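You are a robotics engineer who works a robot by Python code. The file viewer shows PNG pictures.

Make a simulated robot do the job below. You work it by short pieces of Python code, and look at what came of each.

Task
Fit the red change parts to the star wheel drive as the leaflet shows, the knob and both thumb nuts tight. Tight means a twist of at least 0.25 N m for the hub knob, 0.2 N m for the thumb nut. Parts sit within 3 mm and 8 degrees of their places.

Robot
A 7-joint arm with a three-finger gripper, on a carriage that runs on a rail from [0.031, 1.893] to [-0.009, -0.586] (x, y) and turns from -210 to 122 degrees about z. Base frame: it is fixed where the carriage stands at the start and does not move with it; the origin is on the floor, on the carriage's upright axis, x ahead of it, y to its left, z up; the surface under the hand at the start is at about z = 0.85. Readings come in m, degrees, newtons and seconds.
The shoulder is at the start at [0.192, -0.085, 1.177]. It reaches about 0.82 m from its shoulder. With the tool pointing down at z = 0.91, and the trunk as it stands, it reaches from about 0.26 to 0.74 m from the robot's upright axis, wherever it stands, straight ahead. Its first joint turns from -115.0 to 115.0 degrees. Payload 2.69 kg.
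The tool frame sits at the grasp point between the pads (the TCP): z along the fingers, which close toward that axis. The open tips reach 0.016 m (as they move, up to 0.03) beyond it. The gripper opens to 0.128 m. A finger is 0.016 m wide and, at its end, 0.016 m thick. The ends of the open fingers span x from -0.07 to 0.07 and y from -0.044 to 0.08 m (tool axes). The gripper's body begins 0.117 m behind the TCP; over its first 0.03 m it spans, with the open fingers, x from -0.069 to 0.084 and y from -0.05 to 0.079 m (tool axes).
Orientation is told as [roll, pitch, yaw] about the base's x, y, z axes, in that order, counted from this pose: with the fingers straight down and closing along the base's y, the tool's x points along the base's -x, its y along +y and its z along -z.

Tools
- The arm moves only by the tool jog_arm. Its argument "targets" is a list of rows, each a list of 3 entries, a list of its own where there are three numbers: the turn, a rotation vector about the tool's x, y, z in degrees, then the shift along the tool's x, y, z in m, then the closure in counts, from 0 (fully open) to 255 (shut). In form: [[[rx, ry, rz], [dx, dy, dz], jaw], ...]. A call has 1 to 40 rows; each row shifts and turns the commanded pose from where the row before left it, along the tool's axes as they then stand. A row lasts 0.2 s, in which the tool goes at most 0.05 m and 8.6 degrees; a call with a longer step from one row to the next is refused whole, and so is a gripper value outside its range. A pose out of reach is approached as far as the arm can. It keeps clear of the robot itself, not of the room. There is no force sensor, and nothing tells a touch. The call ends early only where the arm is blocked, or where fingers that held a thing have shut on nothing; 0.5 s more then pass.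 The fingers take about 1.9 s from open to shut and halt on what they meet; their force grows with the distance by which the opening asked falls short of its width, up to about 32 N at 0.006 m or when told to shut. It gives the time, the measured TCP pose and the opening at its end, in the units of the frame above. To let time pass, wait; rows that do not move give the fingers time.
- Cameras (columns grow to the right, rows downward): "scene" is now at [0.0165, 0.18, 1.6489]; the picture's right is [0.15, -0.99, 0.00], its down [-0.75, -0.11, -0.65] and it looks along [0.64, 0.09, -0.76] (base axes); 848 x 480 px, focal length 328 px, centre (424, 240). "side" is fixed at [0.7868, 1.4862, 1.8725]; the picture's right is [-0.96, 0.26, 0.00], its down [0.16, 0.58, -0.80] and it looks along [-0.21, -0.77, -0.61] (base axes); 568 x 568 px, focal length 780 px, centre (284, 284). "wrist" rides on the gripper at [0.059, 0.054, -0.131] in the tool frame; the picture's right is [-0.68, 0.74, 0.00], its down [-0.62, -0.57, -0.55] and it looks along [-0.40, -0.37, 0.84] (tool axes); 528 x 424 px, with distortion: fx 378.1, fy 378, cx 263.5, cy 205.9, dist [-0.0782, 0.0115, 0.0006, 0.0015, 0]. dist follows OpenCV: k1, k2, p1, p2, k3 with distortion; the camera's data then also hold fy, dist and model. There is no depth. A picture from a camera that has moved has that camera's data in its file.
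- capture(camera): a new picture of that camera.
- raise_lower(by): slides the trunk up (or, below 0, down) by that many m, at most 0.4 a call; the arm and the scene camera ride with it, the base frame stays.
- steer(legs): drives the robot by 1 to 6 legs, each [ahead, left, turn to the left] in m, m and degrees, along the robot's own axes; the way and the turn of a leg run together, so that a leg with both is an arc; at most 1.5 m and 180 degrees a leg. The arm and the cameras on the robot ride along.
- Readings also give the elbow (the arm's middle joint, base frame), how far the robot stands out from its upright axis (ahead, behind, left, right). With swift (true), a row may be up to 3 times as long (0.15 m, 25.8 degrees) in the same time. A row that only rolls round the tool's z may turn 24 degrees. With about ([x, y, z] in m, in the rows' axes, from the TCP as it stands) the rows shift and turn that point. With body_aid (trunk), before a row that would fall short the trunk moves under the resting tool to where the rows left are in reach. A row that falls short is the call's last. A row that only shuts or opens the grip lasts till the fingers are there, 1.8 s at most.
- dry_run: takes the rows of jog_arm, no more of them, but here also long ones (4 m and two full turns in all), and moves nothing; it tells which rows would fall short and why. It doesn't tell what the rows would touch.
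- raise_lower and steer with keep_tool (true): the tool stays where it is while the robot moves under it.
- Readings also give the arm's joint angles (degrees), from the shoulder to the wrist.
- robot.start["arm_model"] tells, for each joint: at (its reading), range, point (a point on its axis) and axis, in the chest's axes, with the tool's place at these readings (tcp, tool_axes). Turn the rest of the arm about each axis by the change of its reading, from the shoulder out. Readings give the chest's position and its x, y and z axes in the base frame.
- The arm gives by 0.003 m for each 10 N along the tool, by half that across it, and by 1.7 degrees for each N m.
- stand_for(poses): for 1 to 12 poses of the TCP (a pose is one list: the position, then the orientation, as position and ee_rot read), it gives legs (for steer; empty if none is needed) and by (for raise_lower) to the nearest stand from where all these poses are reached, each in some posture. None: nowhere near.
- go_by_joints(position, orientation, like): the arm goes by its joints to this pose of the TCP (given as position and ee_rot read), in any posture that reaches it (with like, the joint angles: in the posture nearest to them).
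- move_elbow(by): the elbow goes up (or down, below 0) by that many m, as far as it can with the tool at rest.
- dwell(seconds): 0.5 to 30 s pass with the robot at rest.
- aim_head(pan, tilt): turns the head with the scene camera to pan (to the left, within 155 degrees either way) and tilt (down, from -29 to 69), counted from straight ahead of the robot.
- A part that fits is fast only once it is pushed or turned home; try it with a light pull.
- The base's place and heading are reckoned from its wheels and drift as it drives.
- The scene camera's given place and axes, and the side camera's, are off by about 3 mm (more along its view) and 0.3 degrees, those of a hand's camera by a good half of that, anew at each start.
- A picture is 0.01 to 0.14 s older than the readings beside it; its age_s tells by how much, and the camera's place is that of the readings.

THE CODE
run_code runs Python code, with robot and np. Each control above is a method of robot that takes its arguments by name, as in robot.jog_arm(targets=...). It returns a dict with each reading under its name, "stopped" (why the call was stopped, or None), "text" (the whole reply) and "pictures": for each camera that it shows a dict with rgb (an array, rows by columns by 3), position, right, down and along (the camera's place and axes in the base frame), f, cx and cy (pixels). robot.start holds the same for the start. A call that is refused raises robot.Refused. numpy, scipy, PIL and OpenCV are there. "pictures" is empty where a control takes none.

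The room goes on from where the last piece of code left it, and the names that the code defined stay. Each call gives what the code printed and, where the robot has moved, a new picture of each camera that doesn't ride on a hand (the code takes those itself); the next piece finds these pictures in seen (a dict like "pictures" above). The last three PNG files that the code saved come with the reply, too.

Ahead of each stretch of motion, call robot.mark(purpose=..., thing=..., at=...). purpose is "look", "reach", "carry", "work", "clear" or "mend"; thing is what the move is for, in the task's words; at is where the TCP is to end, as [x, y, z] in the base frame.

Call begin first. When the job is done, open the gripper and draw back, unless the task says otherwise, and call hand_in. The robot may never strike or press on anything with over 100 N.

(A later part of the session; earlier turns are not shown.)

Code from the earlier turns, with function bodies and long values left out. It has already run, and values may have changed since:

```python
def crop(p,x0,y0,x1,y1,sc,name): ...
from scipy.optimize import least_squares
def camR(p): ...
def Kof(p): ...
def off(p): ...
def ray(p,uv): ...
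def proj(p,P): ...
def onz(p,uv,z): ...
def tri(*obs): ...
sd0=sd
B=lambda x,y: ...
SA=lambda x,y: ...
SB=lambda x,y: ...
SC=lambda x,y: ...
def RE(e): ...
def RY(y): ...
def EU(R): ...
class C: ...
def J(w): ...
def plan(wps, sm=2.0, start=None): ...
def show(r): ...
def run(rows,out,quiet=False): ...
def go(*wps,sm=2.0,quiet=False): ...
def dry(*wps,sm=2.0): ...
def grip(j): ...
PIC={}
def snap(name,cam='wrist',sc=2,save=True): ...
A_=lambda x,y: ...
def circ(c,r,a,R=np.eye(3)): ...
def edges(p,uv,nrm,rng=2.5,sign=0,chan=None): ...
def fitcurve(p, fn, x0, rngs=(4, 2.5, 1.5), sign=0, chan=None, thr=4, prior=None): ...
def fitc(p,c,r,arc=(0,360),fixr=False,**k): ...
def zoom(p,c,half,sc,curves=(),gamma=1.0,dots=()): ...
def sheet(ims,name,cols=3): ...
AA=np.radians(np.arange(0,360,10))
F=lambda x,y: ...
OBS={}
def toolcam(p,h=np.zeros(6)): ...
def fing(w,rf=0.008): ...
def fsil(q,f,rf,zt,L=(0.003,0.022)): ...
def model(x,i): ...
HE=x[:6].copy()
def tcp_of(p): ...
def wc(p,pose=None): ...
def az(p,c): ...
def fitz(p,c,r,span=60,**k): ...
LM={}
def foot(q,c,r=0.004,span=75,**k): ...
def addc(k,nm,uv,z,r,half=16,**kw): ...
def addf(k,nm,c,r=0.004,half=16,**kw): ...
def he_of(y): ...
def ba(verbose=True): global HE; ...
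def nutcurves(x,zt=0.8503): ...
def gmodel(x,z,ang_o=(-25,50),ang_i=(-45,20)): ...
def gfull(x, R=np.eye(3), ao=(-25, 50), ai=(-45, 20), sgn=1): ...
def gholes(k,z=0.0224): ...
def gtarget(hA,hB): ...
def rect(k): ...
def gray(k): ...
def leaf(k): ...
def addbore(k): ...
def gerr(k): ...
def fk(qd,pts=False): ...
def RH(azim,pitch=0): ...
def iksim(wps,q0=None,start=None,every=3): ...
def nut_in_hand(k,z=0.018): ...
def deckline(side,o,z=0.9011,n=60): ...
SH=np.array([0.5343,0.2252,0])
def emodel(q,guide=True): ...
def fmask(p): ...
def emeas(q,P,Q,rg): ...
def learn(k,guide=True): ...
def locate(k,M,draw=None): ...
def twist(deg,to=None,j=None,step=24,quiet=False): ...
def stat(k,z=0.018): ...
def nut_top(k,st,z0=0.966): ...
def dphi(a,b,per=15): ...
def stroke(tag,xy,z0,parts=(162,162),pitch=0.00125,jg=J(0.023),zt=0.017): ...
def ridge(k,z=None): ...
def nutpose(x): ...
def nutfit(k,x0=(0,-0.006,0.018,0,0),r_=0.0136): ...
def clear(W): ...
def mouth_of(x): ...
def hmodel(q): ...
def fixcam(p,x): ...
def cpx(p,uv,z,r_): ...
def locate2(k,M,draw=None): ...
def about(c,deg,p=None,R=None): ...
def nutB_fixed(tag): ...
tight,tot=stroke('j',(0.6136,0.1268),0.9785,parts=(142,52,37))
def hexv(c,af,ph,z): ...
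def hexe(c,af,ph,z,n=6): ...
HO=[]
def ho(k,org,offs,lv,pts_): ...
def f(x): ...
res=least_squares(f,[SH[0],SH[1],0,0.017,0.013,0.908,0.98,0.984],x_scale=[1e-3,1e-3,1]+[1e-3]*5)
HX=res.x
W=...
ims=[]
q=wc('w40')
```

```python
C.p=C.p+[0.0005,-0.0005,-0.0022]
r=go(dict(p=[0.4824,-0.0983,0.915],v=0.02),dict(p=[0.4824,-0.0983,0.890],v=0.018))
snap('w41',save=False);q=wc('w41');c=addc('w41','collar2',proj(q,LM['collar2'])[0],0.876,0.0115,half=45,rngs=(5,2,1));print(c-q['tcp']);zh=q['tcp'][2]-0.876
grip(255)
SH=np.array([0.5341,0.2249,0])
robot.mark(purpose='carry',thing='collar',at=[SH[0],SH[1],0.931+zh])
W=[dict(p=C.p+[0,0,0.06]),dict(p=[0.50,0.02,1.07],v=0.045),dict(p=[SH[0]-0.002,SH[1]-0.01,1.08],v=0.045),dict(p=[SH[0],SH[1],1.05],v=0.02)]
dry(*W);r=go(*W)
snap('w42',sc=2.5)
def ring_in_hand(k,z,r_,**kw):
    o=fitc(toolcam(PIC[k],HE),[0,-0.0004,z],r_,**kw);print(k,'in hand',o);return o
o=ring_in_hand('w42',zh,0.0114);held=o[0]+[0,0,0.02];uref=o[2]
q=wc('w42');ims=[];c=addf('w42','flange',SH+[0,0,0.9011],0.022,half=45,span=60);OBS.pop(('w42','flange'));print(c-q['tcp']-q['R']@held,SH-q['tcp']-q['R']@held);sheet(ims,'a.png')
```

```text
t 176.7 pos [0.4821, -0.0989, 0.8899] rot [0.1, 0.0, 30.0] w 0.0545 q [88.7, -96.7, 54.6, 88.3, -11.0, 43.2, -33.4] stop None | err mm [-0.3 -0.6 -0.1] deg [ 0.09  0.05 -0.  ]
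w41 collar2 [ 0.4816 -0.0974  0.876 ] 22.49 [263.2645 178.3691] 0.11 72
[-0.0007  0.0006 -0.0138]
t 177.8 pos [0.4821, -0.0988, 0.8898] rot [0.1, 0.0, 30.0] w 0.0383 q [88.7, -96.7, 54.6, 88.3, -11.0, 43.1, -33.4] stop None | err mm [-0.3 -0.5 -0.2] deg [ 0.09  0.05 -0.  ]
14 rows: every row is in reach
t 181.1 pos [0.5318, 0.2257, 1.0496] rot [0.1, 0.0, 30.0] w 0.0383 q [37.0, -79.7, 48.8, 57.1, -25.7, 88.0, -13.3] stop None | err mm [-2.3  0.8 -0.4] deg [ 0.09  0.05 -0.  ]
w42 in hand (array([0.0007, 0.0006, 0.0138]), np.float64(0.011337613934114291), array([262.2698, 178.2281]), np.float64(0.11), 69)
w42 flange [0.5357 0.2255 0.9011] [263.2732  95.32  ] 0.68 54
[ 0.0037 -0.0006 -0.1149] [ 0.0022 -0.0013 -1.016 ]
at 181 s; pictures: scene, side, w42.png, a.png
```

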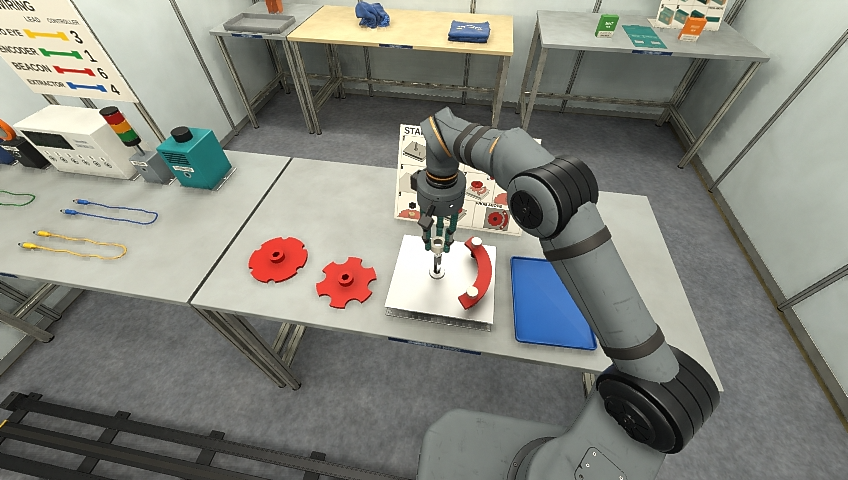

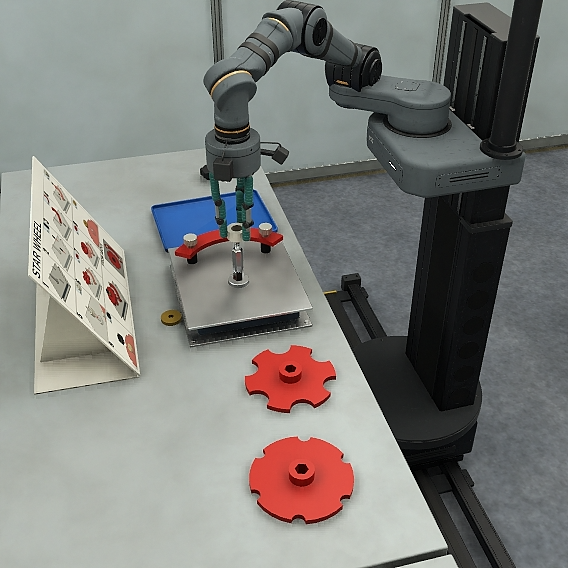

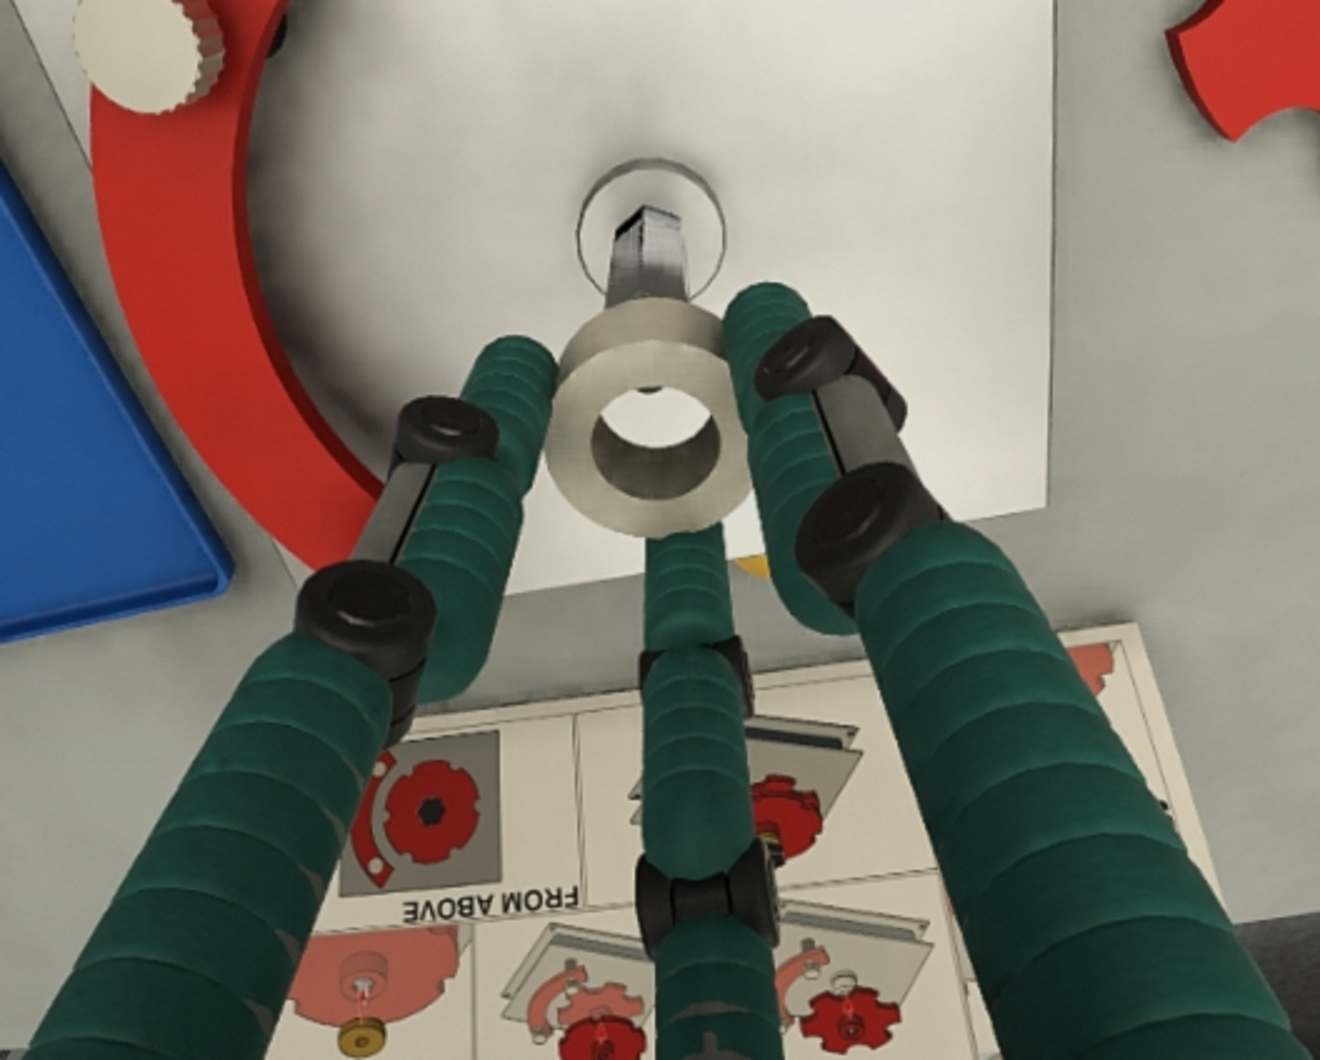

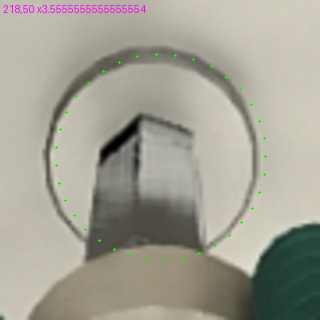

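```python
zh=0.016;o=ring_in_hand('w42',zh,0.0114);held=o[0]+[0,0,0.02];uref=o[2]
def flange(k):
    q=wc(k);a_=az(q,SH);return fitc(q,SH+[0,0,0.9011],0.022,arc=(a_-80,a_+80),fixr=True,rngs=(5,2.5,1.5),sign=-1)
q=wc('w42');fl=flange('w42');print(fl,fl[0]-q['tcp']-q['R']@held)
t,R=locate2('w42',emodel(q));d=SH-t-R@held;print(d)
r=go(dict(p=[C.p[0]+0.8*d[0],C.p[1]+0.8*d[1],1.04],v=0.012),dict(p=[C.p[0]+0.8*d[0],C.p[1]+0.8*d[1],1.0235],v=0.012),sm=1.5)
def tipcheck(k,held):
    snap(k,save=False);q=wc(k);o=fitc(q,SH+[0,0,1.0028],0.004,fixr=True,rngs=(4,2,1.2));d=o[0]-q['tcp']-q['R']@held;print('tip - part mm',np.round(d*1e3,2),o[3:]);zoom(q,(262,172),50,8,[circ(o[0],0.004,AA)]).save('a.png');return d
d=tipcheck('w43',held);q=wc('w43');print(flange('w43')[0]-q['tcp']-q['R']@held)
```

```text
w42 in hand (array([-0.0002, -0.0002,  0.016 ]), np.float64(0.011513975648062537), array([262.2707, 178.2312]), np.float64(0.12), 69)
(array([0.537 , 0.2232, 0.9011]), np.float64(0.022), array([260.5598,  97.6779]), np.float64(0.14), 72) [ 0.0038 -0.0027 -0.1127]
w42 tcp [0.5335 0.2262 1.0491] vs cmd [-0.58  1.29 -0.95] corr [ 0.7  0.2 -0.7 -1.5 -0.6  3.5] n 201 6 cost 25.3
[ 0.0003 -0.0012 -1.0131]
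t 182.3 pos [0.5334, 0.2242, 1.0246] rot [0.1, 0.0, 30.0] w 0.0383 q [39.0, -81.6, 51.4, 58.1, -24.0, 83.7, -11.7] stop None | err mm [-0.9  0.2  1.1] deg [ 0.09  0.05 -0.  ]
tip - part mm [-0.33  0.1  14.52] (np.float64(0.17), 59)
[ 0.0035 -0.0008 -0.0872]
at 182 s; pictures: scene, side, a.png
```

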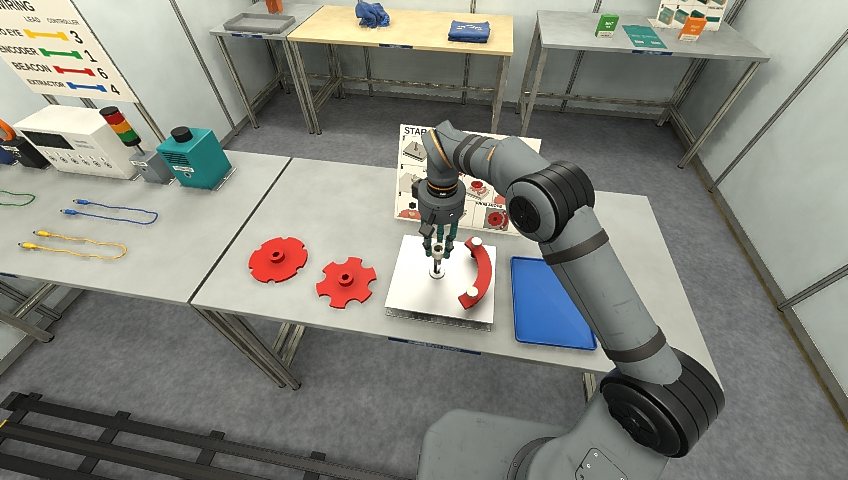

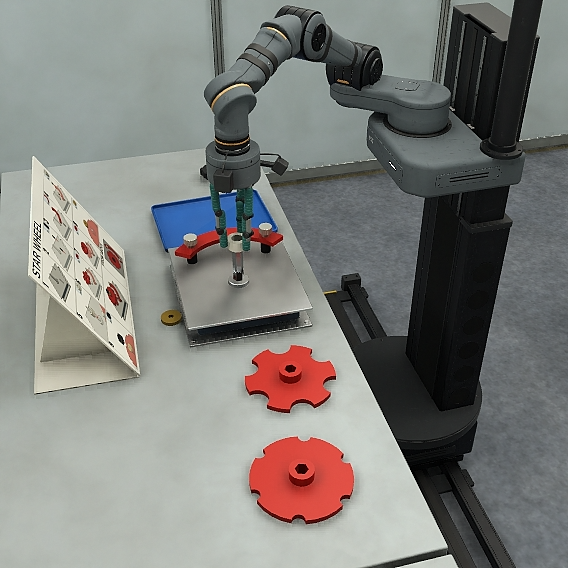

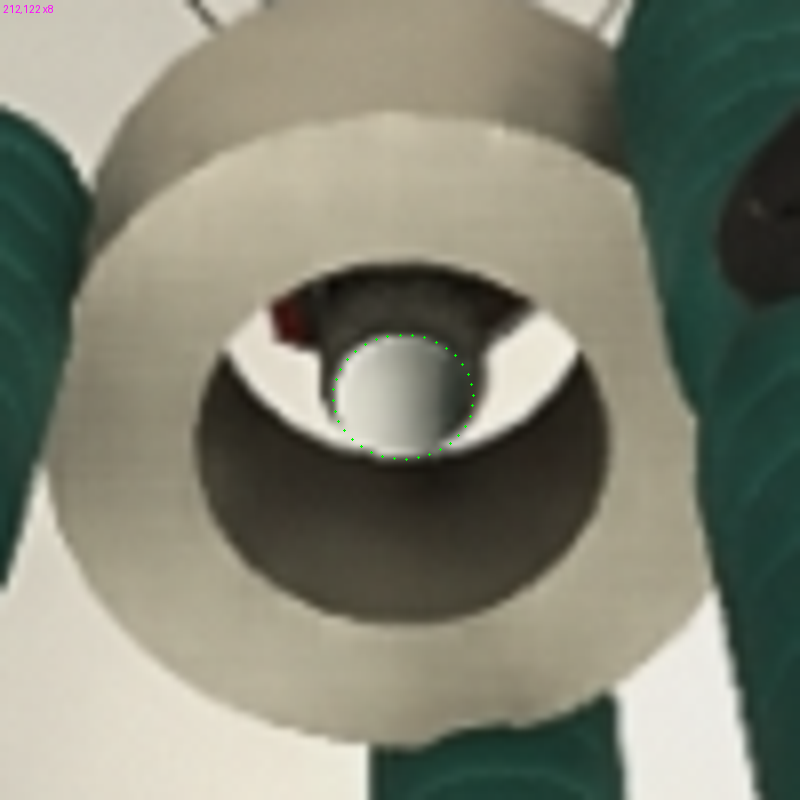

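```python
r=go(dict(p=C.p+[0,0,-0.010],v=0.006),sm=1)
snap('w44',save=False);o=ring_in_hand('w44',zh,0.0115)
if np.linalg.norm(o[2]-uref)<1.0 and r['position'][2]-C.p[2]<0.0025:
    r=go(dict(p=[C.p[0],C.p[1],0.956],v=0.02),dict(p=[C.p[0],C.p[1],0.9468],v=0.008))
snap('w45',sc=1.5);ring_in_hand('w45',zh,0.0115)
# wheels from the pictures so far
def hexfit(q,c,ph,af=0.0198,**kw):
    tt=np.linspace(0.2,0.8,8)[:,None]
    def fn(x):
        V=hexv(x[:2],x[3],np.degrees(x[2]),c[2]);P=np.concatenate([V[i]+(V[(i+1)%6]-V[i])*tt for i in range(6)]);Q=np.concatenate([V[i]+(V[(i+1)%6]-V[i])*(tt+0.01) for i in range(6)]);return P,Q
    best=None
    for p0 in ([ph] if ph is not None else (0,15,30,45)):
        x,e,n=fitcurve(q,fn,[c[0],c[1],np.radians(p0),af],**{'chan':[1,0,0],**kw})
        if best is None or e<best[1]: best=(x,e,n)
    x,e,n=best;return np.array([x[0],x[1],c[2]]),np.degrees(x[2])%60,x[3],round(e,2),n
q=wc('w38');print(hexfit(q,onz(q,(216.5,386.5),0.8785),None,rngs=(3,2,1.5)))
sdc=dict(sd0);sdc['cx']=284-1.5;sdc['cy']=284+1.0
for uv in(SC(302,192),SC(359,693)): print(hexfit(sdc,onz(sdc,uv,0.8785),None,rngs=(2,1.5,1)))
for p_ in([0.499,0.483],):
    dry(dict(p=[C.p[0],C.p[1],1.05]),dict(p=p_+[1.02]),dict(p=p_+[0.89]))
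```

```text
t 183.1 pos [0.5344, 0.2251, 1.0159] rot [0.1, 0.0, 30.0] w 0.0383 q [39.8, -82.4, 52.6, 57.0, -23.9, 83.5, -11.6] stop None | err mm [0.1 1.1 2.4] deg [ 0.09  0.05 -0.  ]
w44 in hand (array([-0.0003, -0.0003,  0.016 ]), np.float64(0.011481500794115406), array([262.2732, 178.299 ]), np.float64(0.03), 68)
t 184.7 pos [0.5335, 0.2242, 0.948] rot [0.1, 0.0, 30.0] w 0.0383 q [43.0, -85.7, 60.1, 58.1, -20.1, 72.7, -7.7] stop None | err mm [-0.8  0.2  1.2] deg [ 0.09  0.05 -0.  ]
w45 in hand (array([-0.0003, -0.0003,  0.016 ]), np.float64(0.011555962665175607), array([262.303 , 178.3462]), np.float64(0.13), 51)
(array([0.4953, 0.4789, 0.8785]), np.float64(58.366704980440346), np.float64(0.019175786336707534), np.float64(0.01), 48)
(array([0.4949, 0.4788, 0.8785]), np.float64(57.73862098028281), np.float64(0.019091344030900397), np.float64(0.02), 48)
(array([0.541 , 0.7073, 0.8785]), np.float64(40.21313427821381), np.float64(0.01957580485223298), np.float64(0.02), 48)
17 rows: every row is in reach
at 185 s; pictures: scene, side, w45.png
```

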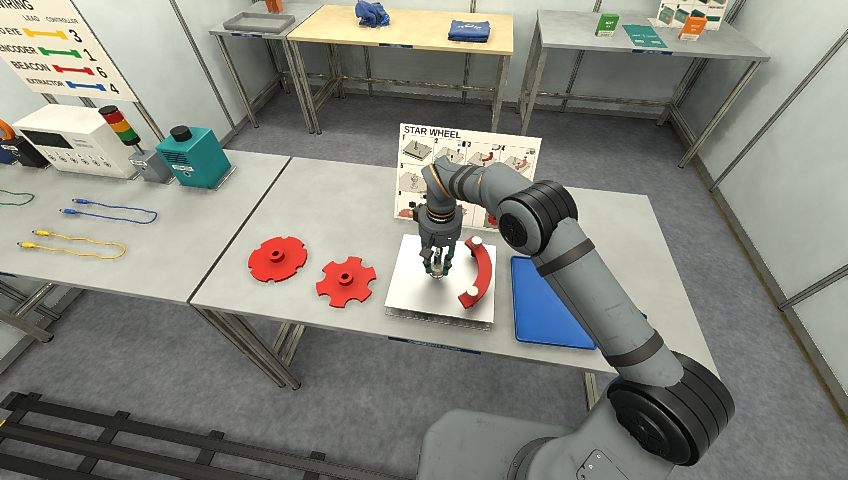

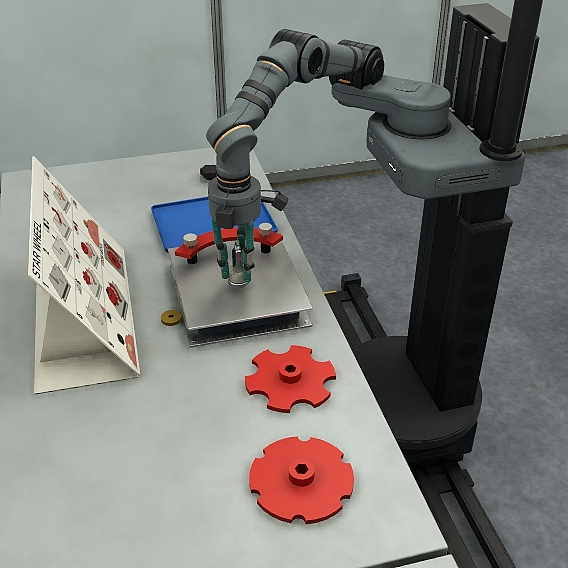

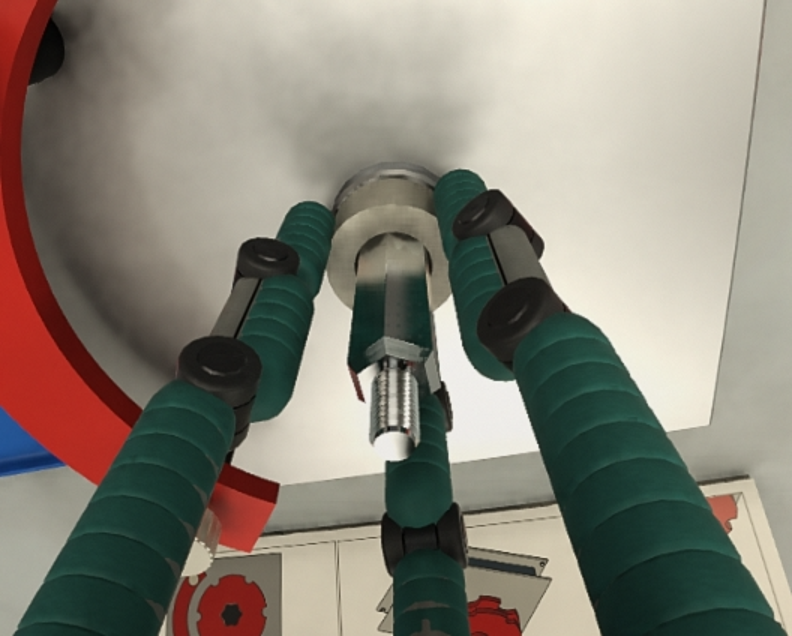

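```python
q=wc('w45');zoom(q,(262,250),60,8,[hexe(SH,0.0186,-1,0.9823),hexe(SH,0.0145,-1,0.9848),circ(SH+[0,0,1.0028],0.004,AA)]).save('a.png')
robot.mark(purpose='clear',thing='collar',at=[SH[0],SH[1],1.055])
grip(J(0.056));r=go(dict(p=[C.p[0],C.p[1],1.055],v=0.04))
snap('w46',save=False)
robot.mark(purpose='reach',thing='lower star wheel',at=[0.4953,0.4789,0.894])
r=robot.steer(legs=[[0.0041,0.255,0]]);print(r['text']);C.r=r
C.p=np.array(r['position'],float);C.R=RE(r['ee_rot'])
r=go(dict(p=[0.4953,0.4789,0.945],R=RY(30)))
snap('w47',sc=2)
```

```text
t 185.5 pos [0.5347, 0.225, 0.9472] rot [0.1, 0.0, 30.0] w 0.0563 q [42.7, -85.4, 60.2, 57.9, -20.1, 72.8, -7.8] stop None | err mm [0.4 1.  0.4] deg [ 0.09  0.05 -0.  ]
t 187.0 pos [0.5334, 0.2253, 1.056] rot [0.1, 0.0, 30.0] w 0.0563 q [37.7, -80.2, 48.6, 55.8, -26.5, 90.0, -14.2] stop None | err mm [-0.9  1.3  1. ] deg [ 0.09  0.05 -0.  ]
clock: 189.3
position: [0.5381, 0.4756, 1.0557]
ee_rot: [0.1, 0.0, 30.0]
gripper_width: 0.0563
joint angles: [37.6, -80.1, 48.7, 55.8, -26.5, 90.0, -14.2]
elbow: [0.3647, 0.318, 1.3616]
trunk travel left (down, up): [-0.814, 0.176]
robot x, y, heading: [0.0051, 0.2517, 0.0]
stands out: [0.601, 0.219, 1.854, 1.05]
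chest position: [0.0047, 0.251, 1.197]
chest axes: [[1.0, 0.0, 0.0001], [0.0, 1.0, 0.0004], [-0.0001, -0.0004, 1.0]]
head pan, tilt: [8.4, 49.6]
t 191.1 pos [0.4953, 0.4787, 0.9455] rot [0.1, 0.0, 30.1] w 0.0563 q [49.8, -96.2, 58.2, 63.6, -18.7, 68.3, -2.6] stop None | err mm [ 0.  -0.2  0.5] deg [0.09 0.05 0.1 ]
at 191 s; pictures: scene, side, a.png, w47.png
```

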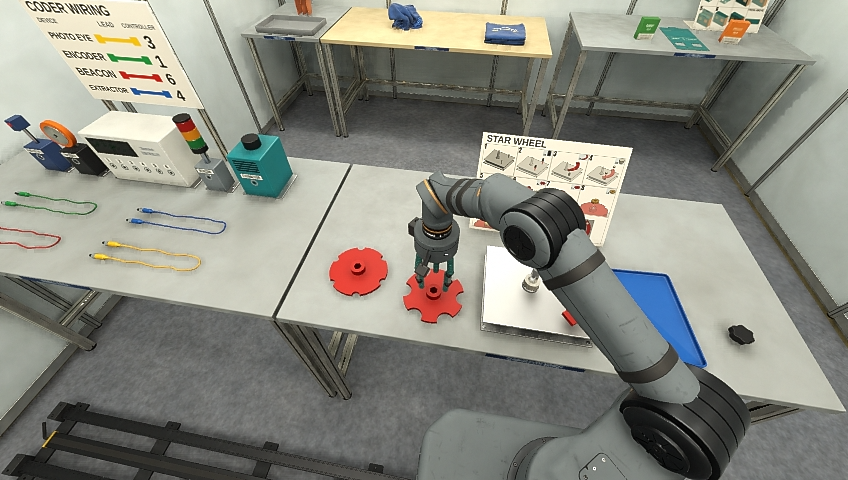

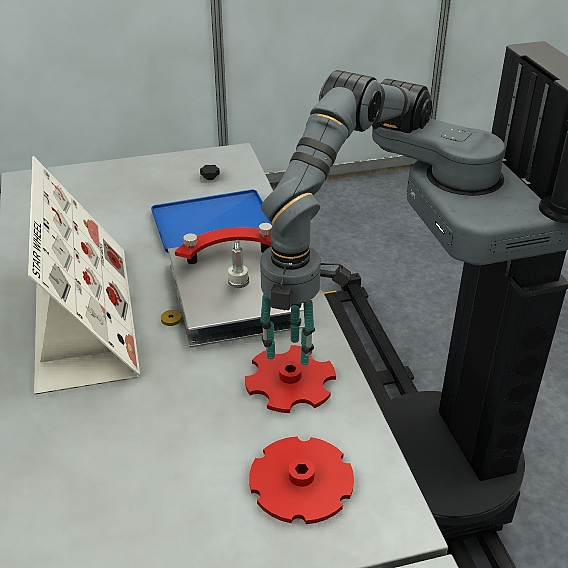

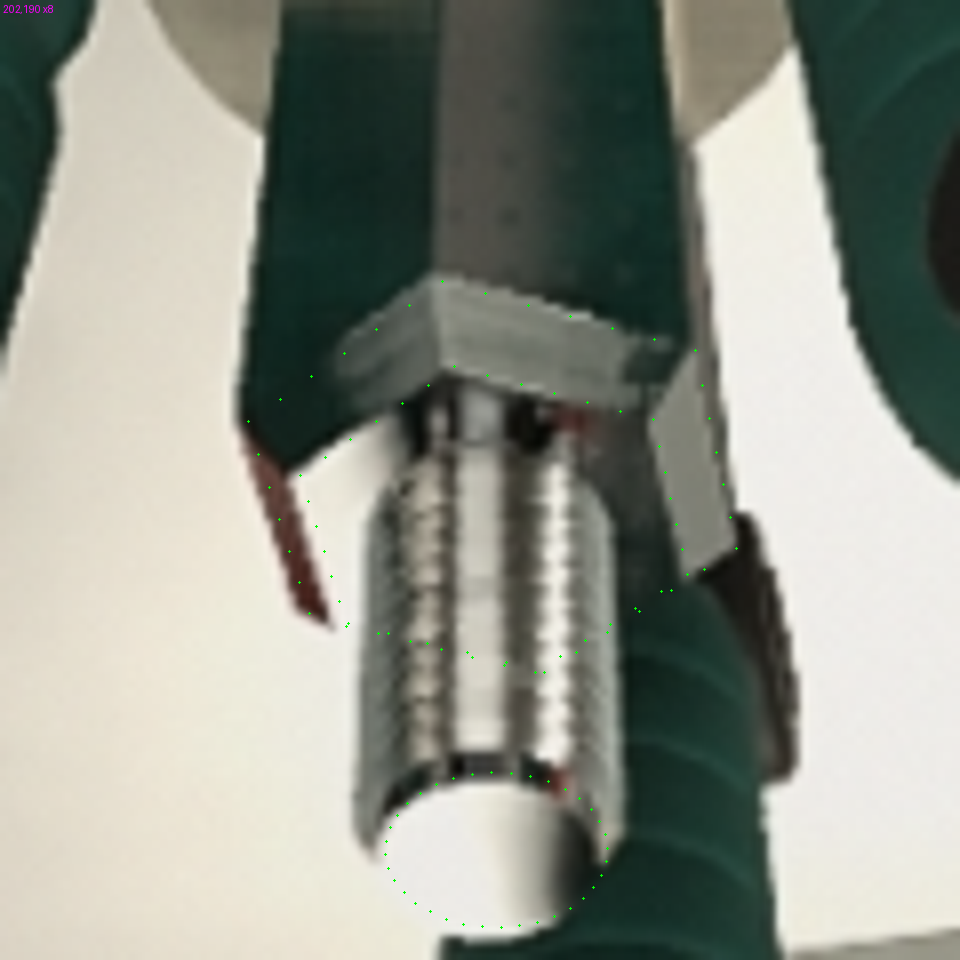

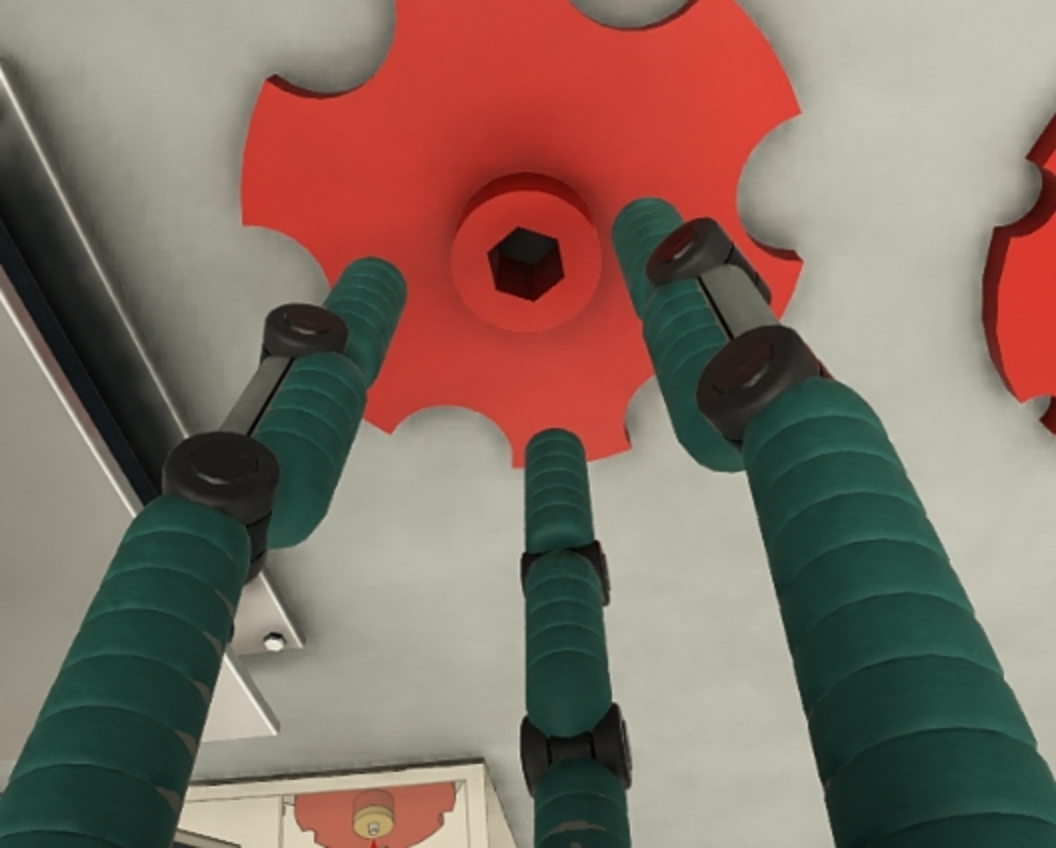

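```python
HO=[]
for lv,pts_ in((1,[(436,272),(692,345),(735,545),(240,420)]),(2,[(447,367),(648,420),(682,578),(287,477),(334,629)])):
    for p_ in pts_: HO.append(('w45',lv,np.array([202,190])+np.array(p_)/8))
res=least_squares(lambda y:f(np.r_[y[:5],0.911,0.9823,y[5]]),[SH[0],SH[1],0,0.0186,0.0145,0.9848],x_scale=[1e-3,1e-3,1]+[1e-3]*3);print('shaft hex',res.x,np.sqrt((res.fun**2).mean()))
q=wc('w47');o=hexfit(q,onz(q,(263,132),0.8785),58);print(o,o[0]-q['tcp'])
t=o[0]-0.5*(q['tcp']-C.p)
r=go(dict(p=[t[0],t[1],0.92],v=0.02),dict(p=[t[0],t[1],0.8935],v=0.015))
snap('w48',save=False);q2=wc('w48');o2=hexfit(q2,o[0],58);print(o2,o2[0]-q2['tcp']);print(tri((q,proj(q,o[0])[0]),(q2,proj(q2,o2[0])[0])))
grip(255);snap('w49',sc=1.5)
for z in(0.014,0.015,0.016): print(hexfit(toolcam(PIC['w49'],HE),[0,0,z],None))
```

```text
shaft hex [ 0.5338  0.2246 -1.0705  0.0189  0.0147  0.9852] 0.21246476094171748
(array([0.4961, 0.4795, 0.8785]), np.float64(58.96157155473767), np.float64(0.019862528851814373), np.float64(0.01), 48) [-0.0003  0.0004 -0.0675]
t 192.5 pos [0.4961, 0.4792, 0.8948] rot [0.1, 0.1, 30.0] w 0.0563 q [50.9, -97.3, 64.7, 62.2, -16.7, 62.2, -0.6] stop None | err mm [ 0.5 -0.2  1.3] deg [ 0.04  0.14 -0.  ]
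(array([0.4967, 0.4797, 0.8785]), np.float64(58.698622174734496), np.float64(0.01990155735718802), np.float64(0.03), 48) [ 0.0002  0.0007 -0.0155]
(array([0.4946, 0.48  , 0.8824]), array([0.0001, 0.0001]))
t 193.7 pos [0.4961, 0.4794, 0.895] rot [0.1, 0.0, 30.0] w 0.0416 q [50.9, -97.3, 64.7, 62.2, -16.7, 62.2, -0.6] stop None | err mm [ 0.5 -0.   1.5] deg [0.09 0.05 0.  ]
numpy/_core/fromnumeric.py:3860: RuntimeWarning: Mean of empty slice.
  return _methods._mean(a, axis=axis, dtype=dtype,
numpy/_core/_methods.py:144: RuntimeWarning: invalid value encountered in scalar divide
  ret = ret.dtype.type(ret / rcount)
(array([0.0005, 0.0006, 0.014 ]), np.float64(33.98872705049689), np.float64(0.022780379767194457), np.float64(nan), 0)
(array([0.0001, 0.0001, 0.015 ]), np.float64(32.3353757605327), np.float64(0.019812969821703587), np.float64(0.01), 48)
(array([-0.0004, -0.0002,  0.016 ]), np.float64(34.839140003688385), np.float64(0.023132431428307502), np.float64(nan), 0)
at 194 s; pictures: scene, side, w49.png
```

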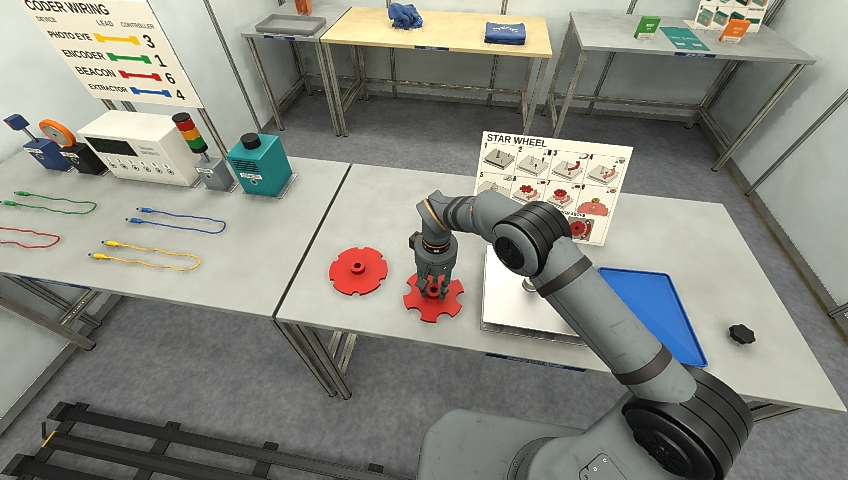

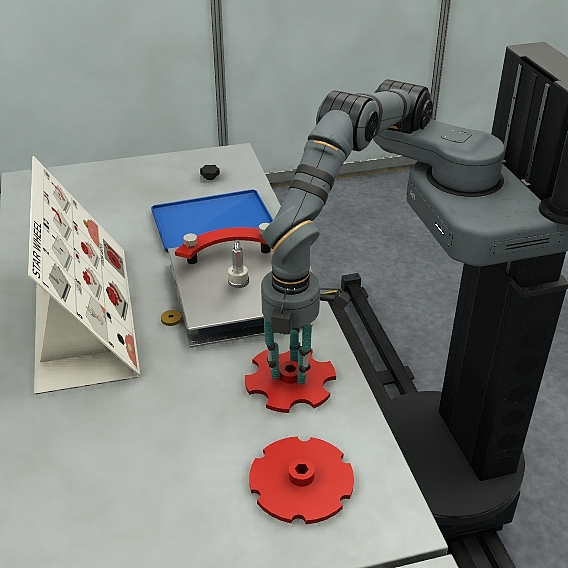

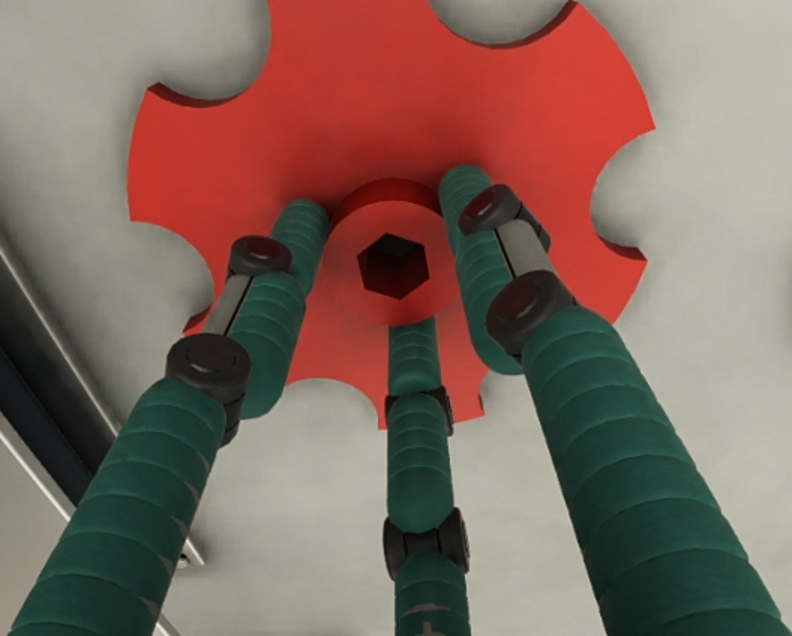

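```python
def hex_in_hand(k,z,ph):
    o=hexfit(toolcam(PIC[k],HE),[0,0,z],ph);print(k,'in hand',o);return o
zh=0.0155;o=hex_in_hand('w49',zh,32);held=o[0]+[0,0,0.028];yw=30+dphi(-1.05,30+180-o[1],60);print(yw)
SH=np.array([0.5341,0.2249,0])+[0.0005,0.0003,0]
robot.mark(purpose='carry',thing='lower star wheel',at=[SH[0],SH[1],0.931+held[2]])
W=[dict(p=C.p+[0,0,0.015],v=0.02),dict(p=C.p+[0,0,0.09]),dict(p=[0.512,0.37,1.075],v=0.04),dict(p=[SH[0],SH[1]+0.004,1.08],R=RY(yw),v=0.04),dict(p=[SH[0],SH[1],1.065],v=0.012),dict(p=[SH[0],SH[1],1.033],v=0.014)]
dry(*W);r=go(*W)
d=tipcheck('w50',held);o=hex_in_hand('w50',zh,32);crop(PIC['w50'],0,0,528,424,2,'b.png')
q=wc('w50');t,R=locate2('w50',emodel(q));print(np.array([0.5341,0.2249,0])-t-R@held)
```

```text
w49 in hand (array([-0.0001, -0.0001,  0.0155]), np.float64(32.36191046023638), np.float64(0.019879068353364487), np.float64(0.01), 48)
31.311910460236362
16 rows: every row is in reach
t 197.4 pos [0.5359, 0.2266, 1.0322] rot [0.0, -0.1, 31.5] w 0.0416 q [71.4, -87.8, 41.1, 76.7, -20.4, 73.1, -35.3] stop None | err mm [ 1.3  1.4 -0.8] deg [ 0.05 -0.09  0.19]
tip - part mm [-1.15 -2.09 13.54] (np.float64(0.39), 57)
w50 in hand (array([-0.0001, -0.0001,  0.0155]), np.float64(32.35118670528141), np.float64(0.0199475768266627), np.float64(0.1), 47)
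w50 tcp [0.5364 0.2265 1.0318] vs cmd [ 1.83  1.27 -1.17] corr [ 0.6 -0.  -0.9 -0.8  0.4  1. ] n 111 8 cost 10.8
[-0.0025 -0.0015 -0.9883]
at 197 s; pictures: scene, side, a.png, b.png
```

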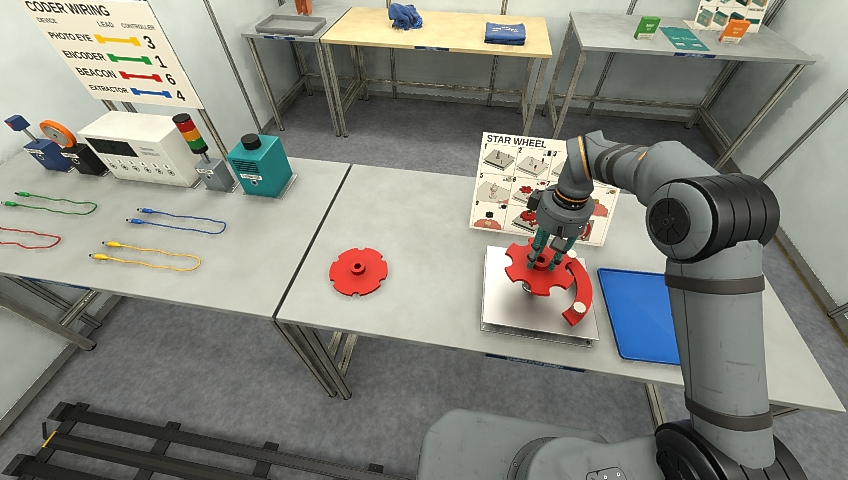

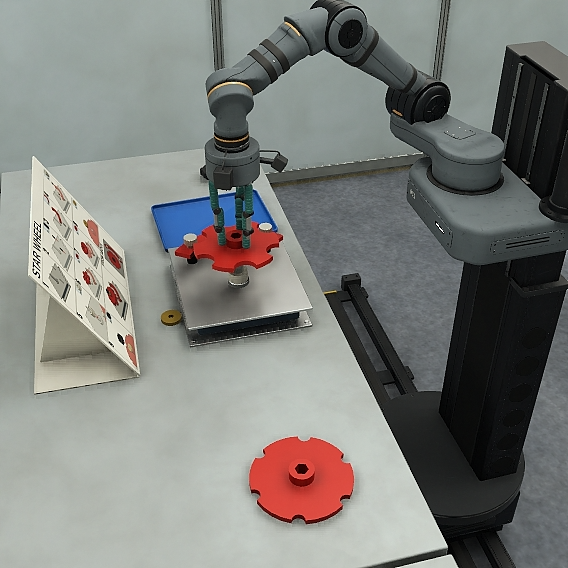

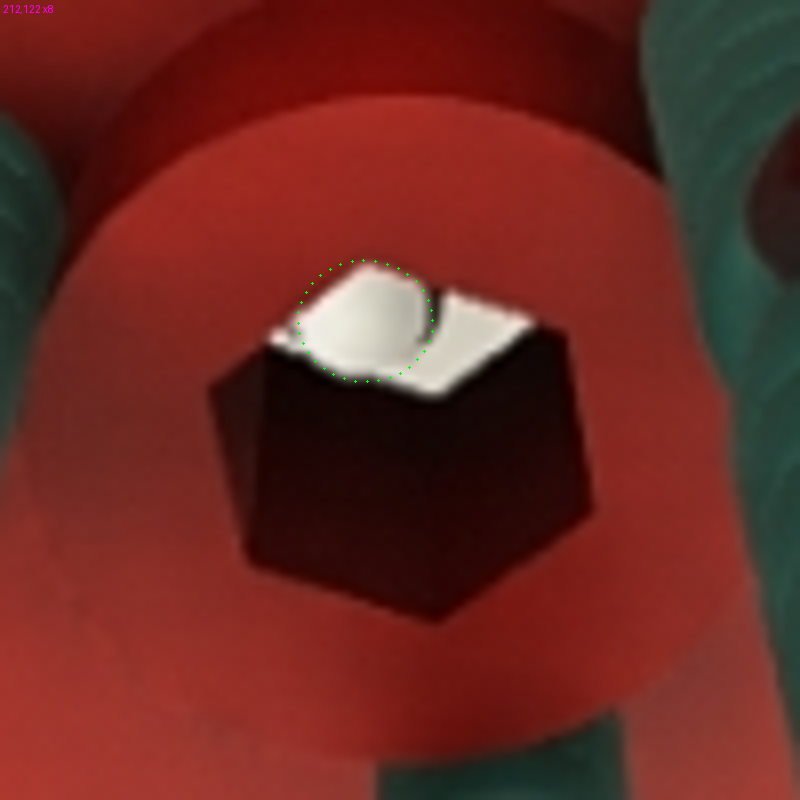

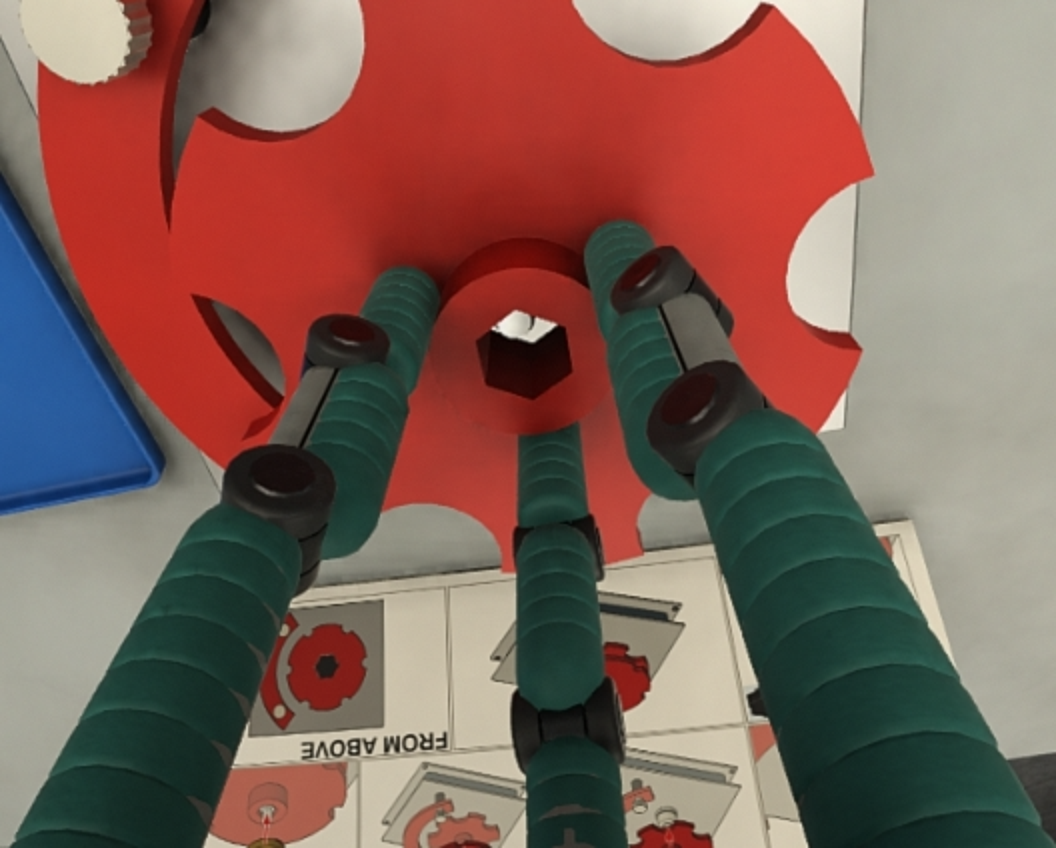

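```python
SH=np.array([0.5341,0.2249,0])
r=go(dict(p=C.p+[-0.0016,-0.0013,-0.0015],v=0.004),dict(p=C.p+[-0.0016,-0.0013,-0.0095],v=0.004),sm=1)
d=tipcheck('w51',held);o2=hex_in_hand('w51',zh,32);t,R=locate2('w51',emodel(q));print(SH-t-R@held)
if np.linalg.norm(o2[0]-o[0])<0.0005 and t[2]-C.p[2]<0.0018:
    r=go(dict(p=[C.p[0],C.p[1],0.984],v=0.014),dict(p=[C.p[0],C.p[1],0.9742],v=0.007))
snap('w52',sc=2);hex_in_hand('w52',zh,32)
```

```text
t 198.3 pos [0.533, 0.2244, 1.0236] rot [0.0, -0.1, 31.5] w 0.0416 q [72.3, -88.4, 41.9, 77.4, -19.7, 71.3, -35.0] stop None | err mm [0.  0.5 0.1] deg [ 0.05 -0.09  0.19]
tip - part mm [-1.12  0.49 22.61] (np.float64(0.19), 72)
w51 in hand (array([-0.0002, -0.0001,  0.0155]), np.float64(32.558832639896444), np.float64(0.01987630070492446), np.float64(0.03), 44)
w51 tcp [0.5351 0.2236 1.0237] vs cmd [ 2.11 -0.25  0.15] corr [ 1.3 -0.6 -0.  -1.4 -1.1  2.2] n 119 7 cost 14.0
[-0.0012  0.0013 -0.9802]
t 200.0 pos [0.5336, 0.2255, 0.9735] rot [-0.1, -0.1, 31.5] w 0.0416 q [74.9, -91.2, 48.0, 78.1, -17.1, 62.9, -32.2] stop None | err mm [ 0.6  1.6 -0.7] deg [-0.03 -0.14  0.19]
w52 in hand (array([-0.0012, -0.0013,  0.0155]), np.float64(25.933699106016903), np.float64(0.02138943784649654), np.float64(0.35), 33)
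at 200 s; pictures: scene, side, a.png, w52.png
```

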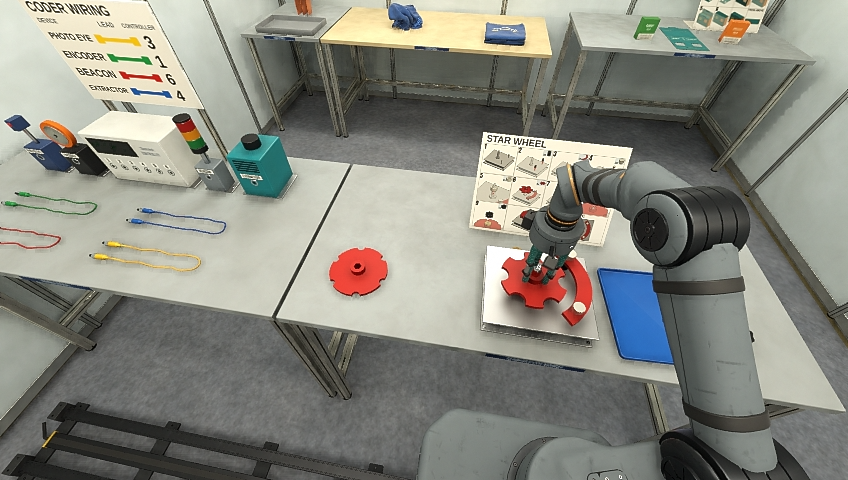

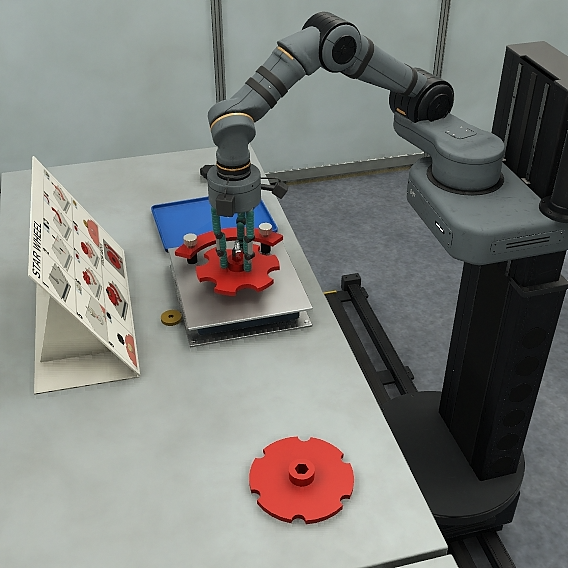

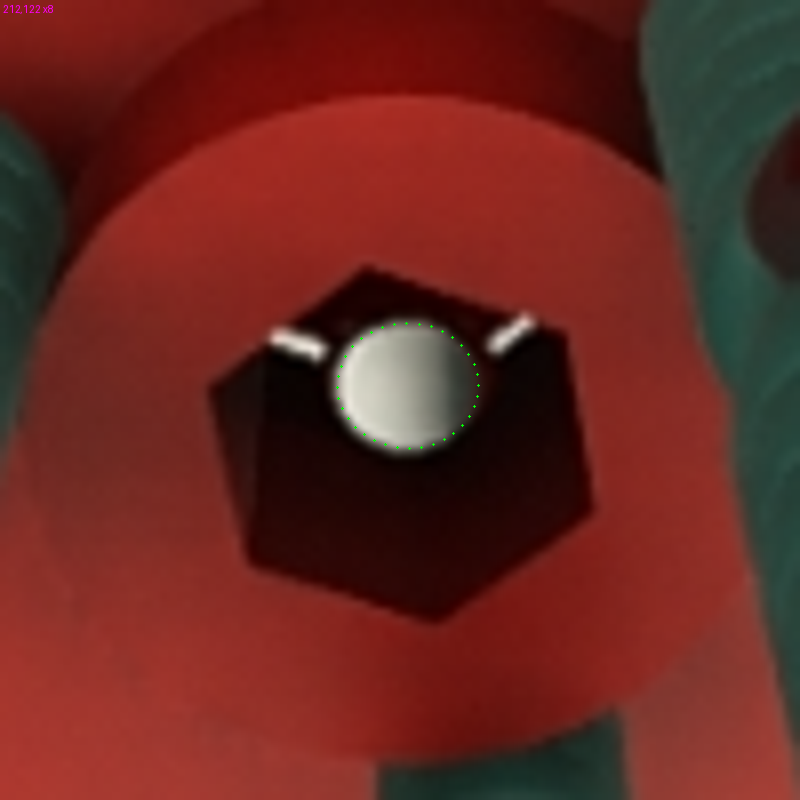

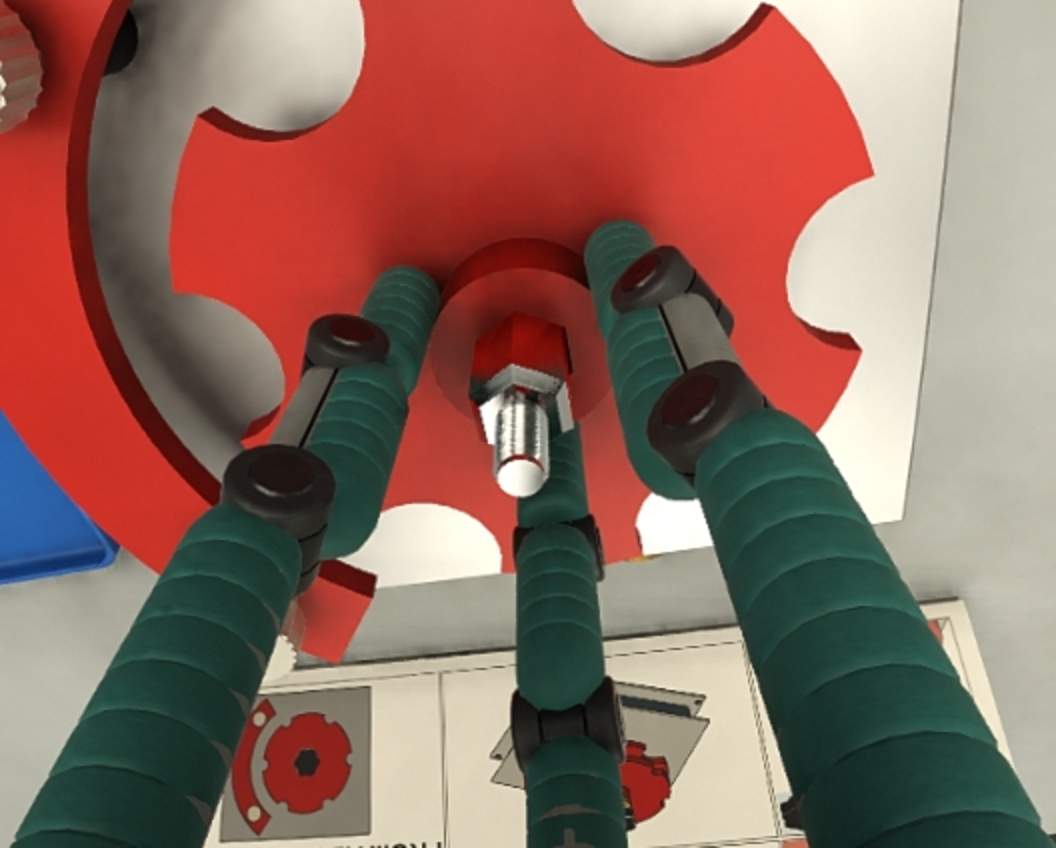

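```python
robot.mark(purpose='clear',thing='lower star wheel',at=[SH[0],SH[1],1.055])
grip(J(0.058));snap('w53',save=False)
robot.mark(purpose='reach',thing='upper star wheel',at=[0.541,0.7075,0.894])
W=[dict(p=[C.p[0],C.p[1],1.06]),dict(p=[0.536,0.33,1.06],v=0.045),dict(p=[0.541,0.69,0.99],v=0.047),dict(p=[0.541,0.7075,0.945],v=0.03)]
dry(*W,dict(p=[0.541,0.7075,0.893]));r=go(*W)
snap('w54',sc=2);q=wc('w54');o=hexfit(q,[0.541,0.7075,0.8785],40,rngs=(6,3,1.5));print(o,o[0]-q['tcp'])
sheet([zoom(PIC[k],(400,130),60,5) for k in('w52','w53')],'a.png')
```

```text
t 200.8 pos [0.5337, 0.2256, 0.9736] rot [-0.1, -0.1, 31.5] w 0.058 q [74.9, -91.1, 48.0, 78.1, -17.0, 62.9, -32.2] stop None | err mm [ 0.7  1.7 -0.6] deg [-0.03 -0.14  0.19]
18 rows: every row is in reach
t 204.7 pos [0.5409, 0.7068, 0.9452] rot [-0.1, 0.0, 31.5] w 0.058 q [-17.2, -34.2, 75.4, 26.0, -28.3, 94.1, -8.2] stop None | err mm [-0.1 -0.7  0.2] deg [-0.09 -0.05  0.19]
(array([0.5431, 0.7084, 0.8785]), np.float64(40.01437062570013), np.float64(0.019849505113497708), np.float64(0.02), 48) [ 0.0025  0.0018 -0.0664]
at 205 s; pictures: scene, side, w54.png, a.png
```

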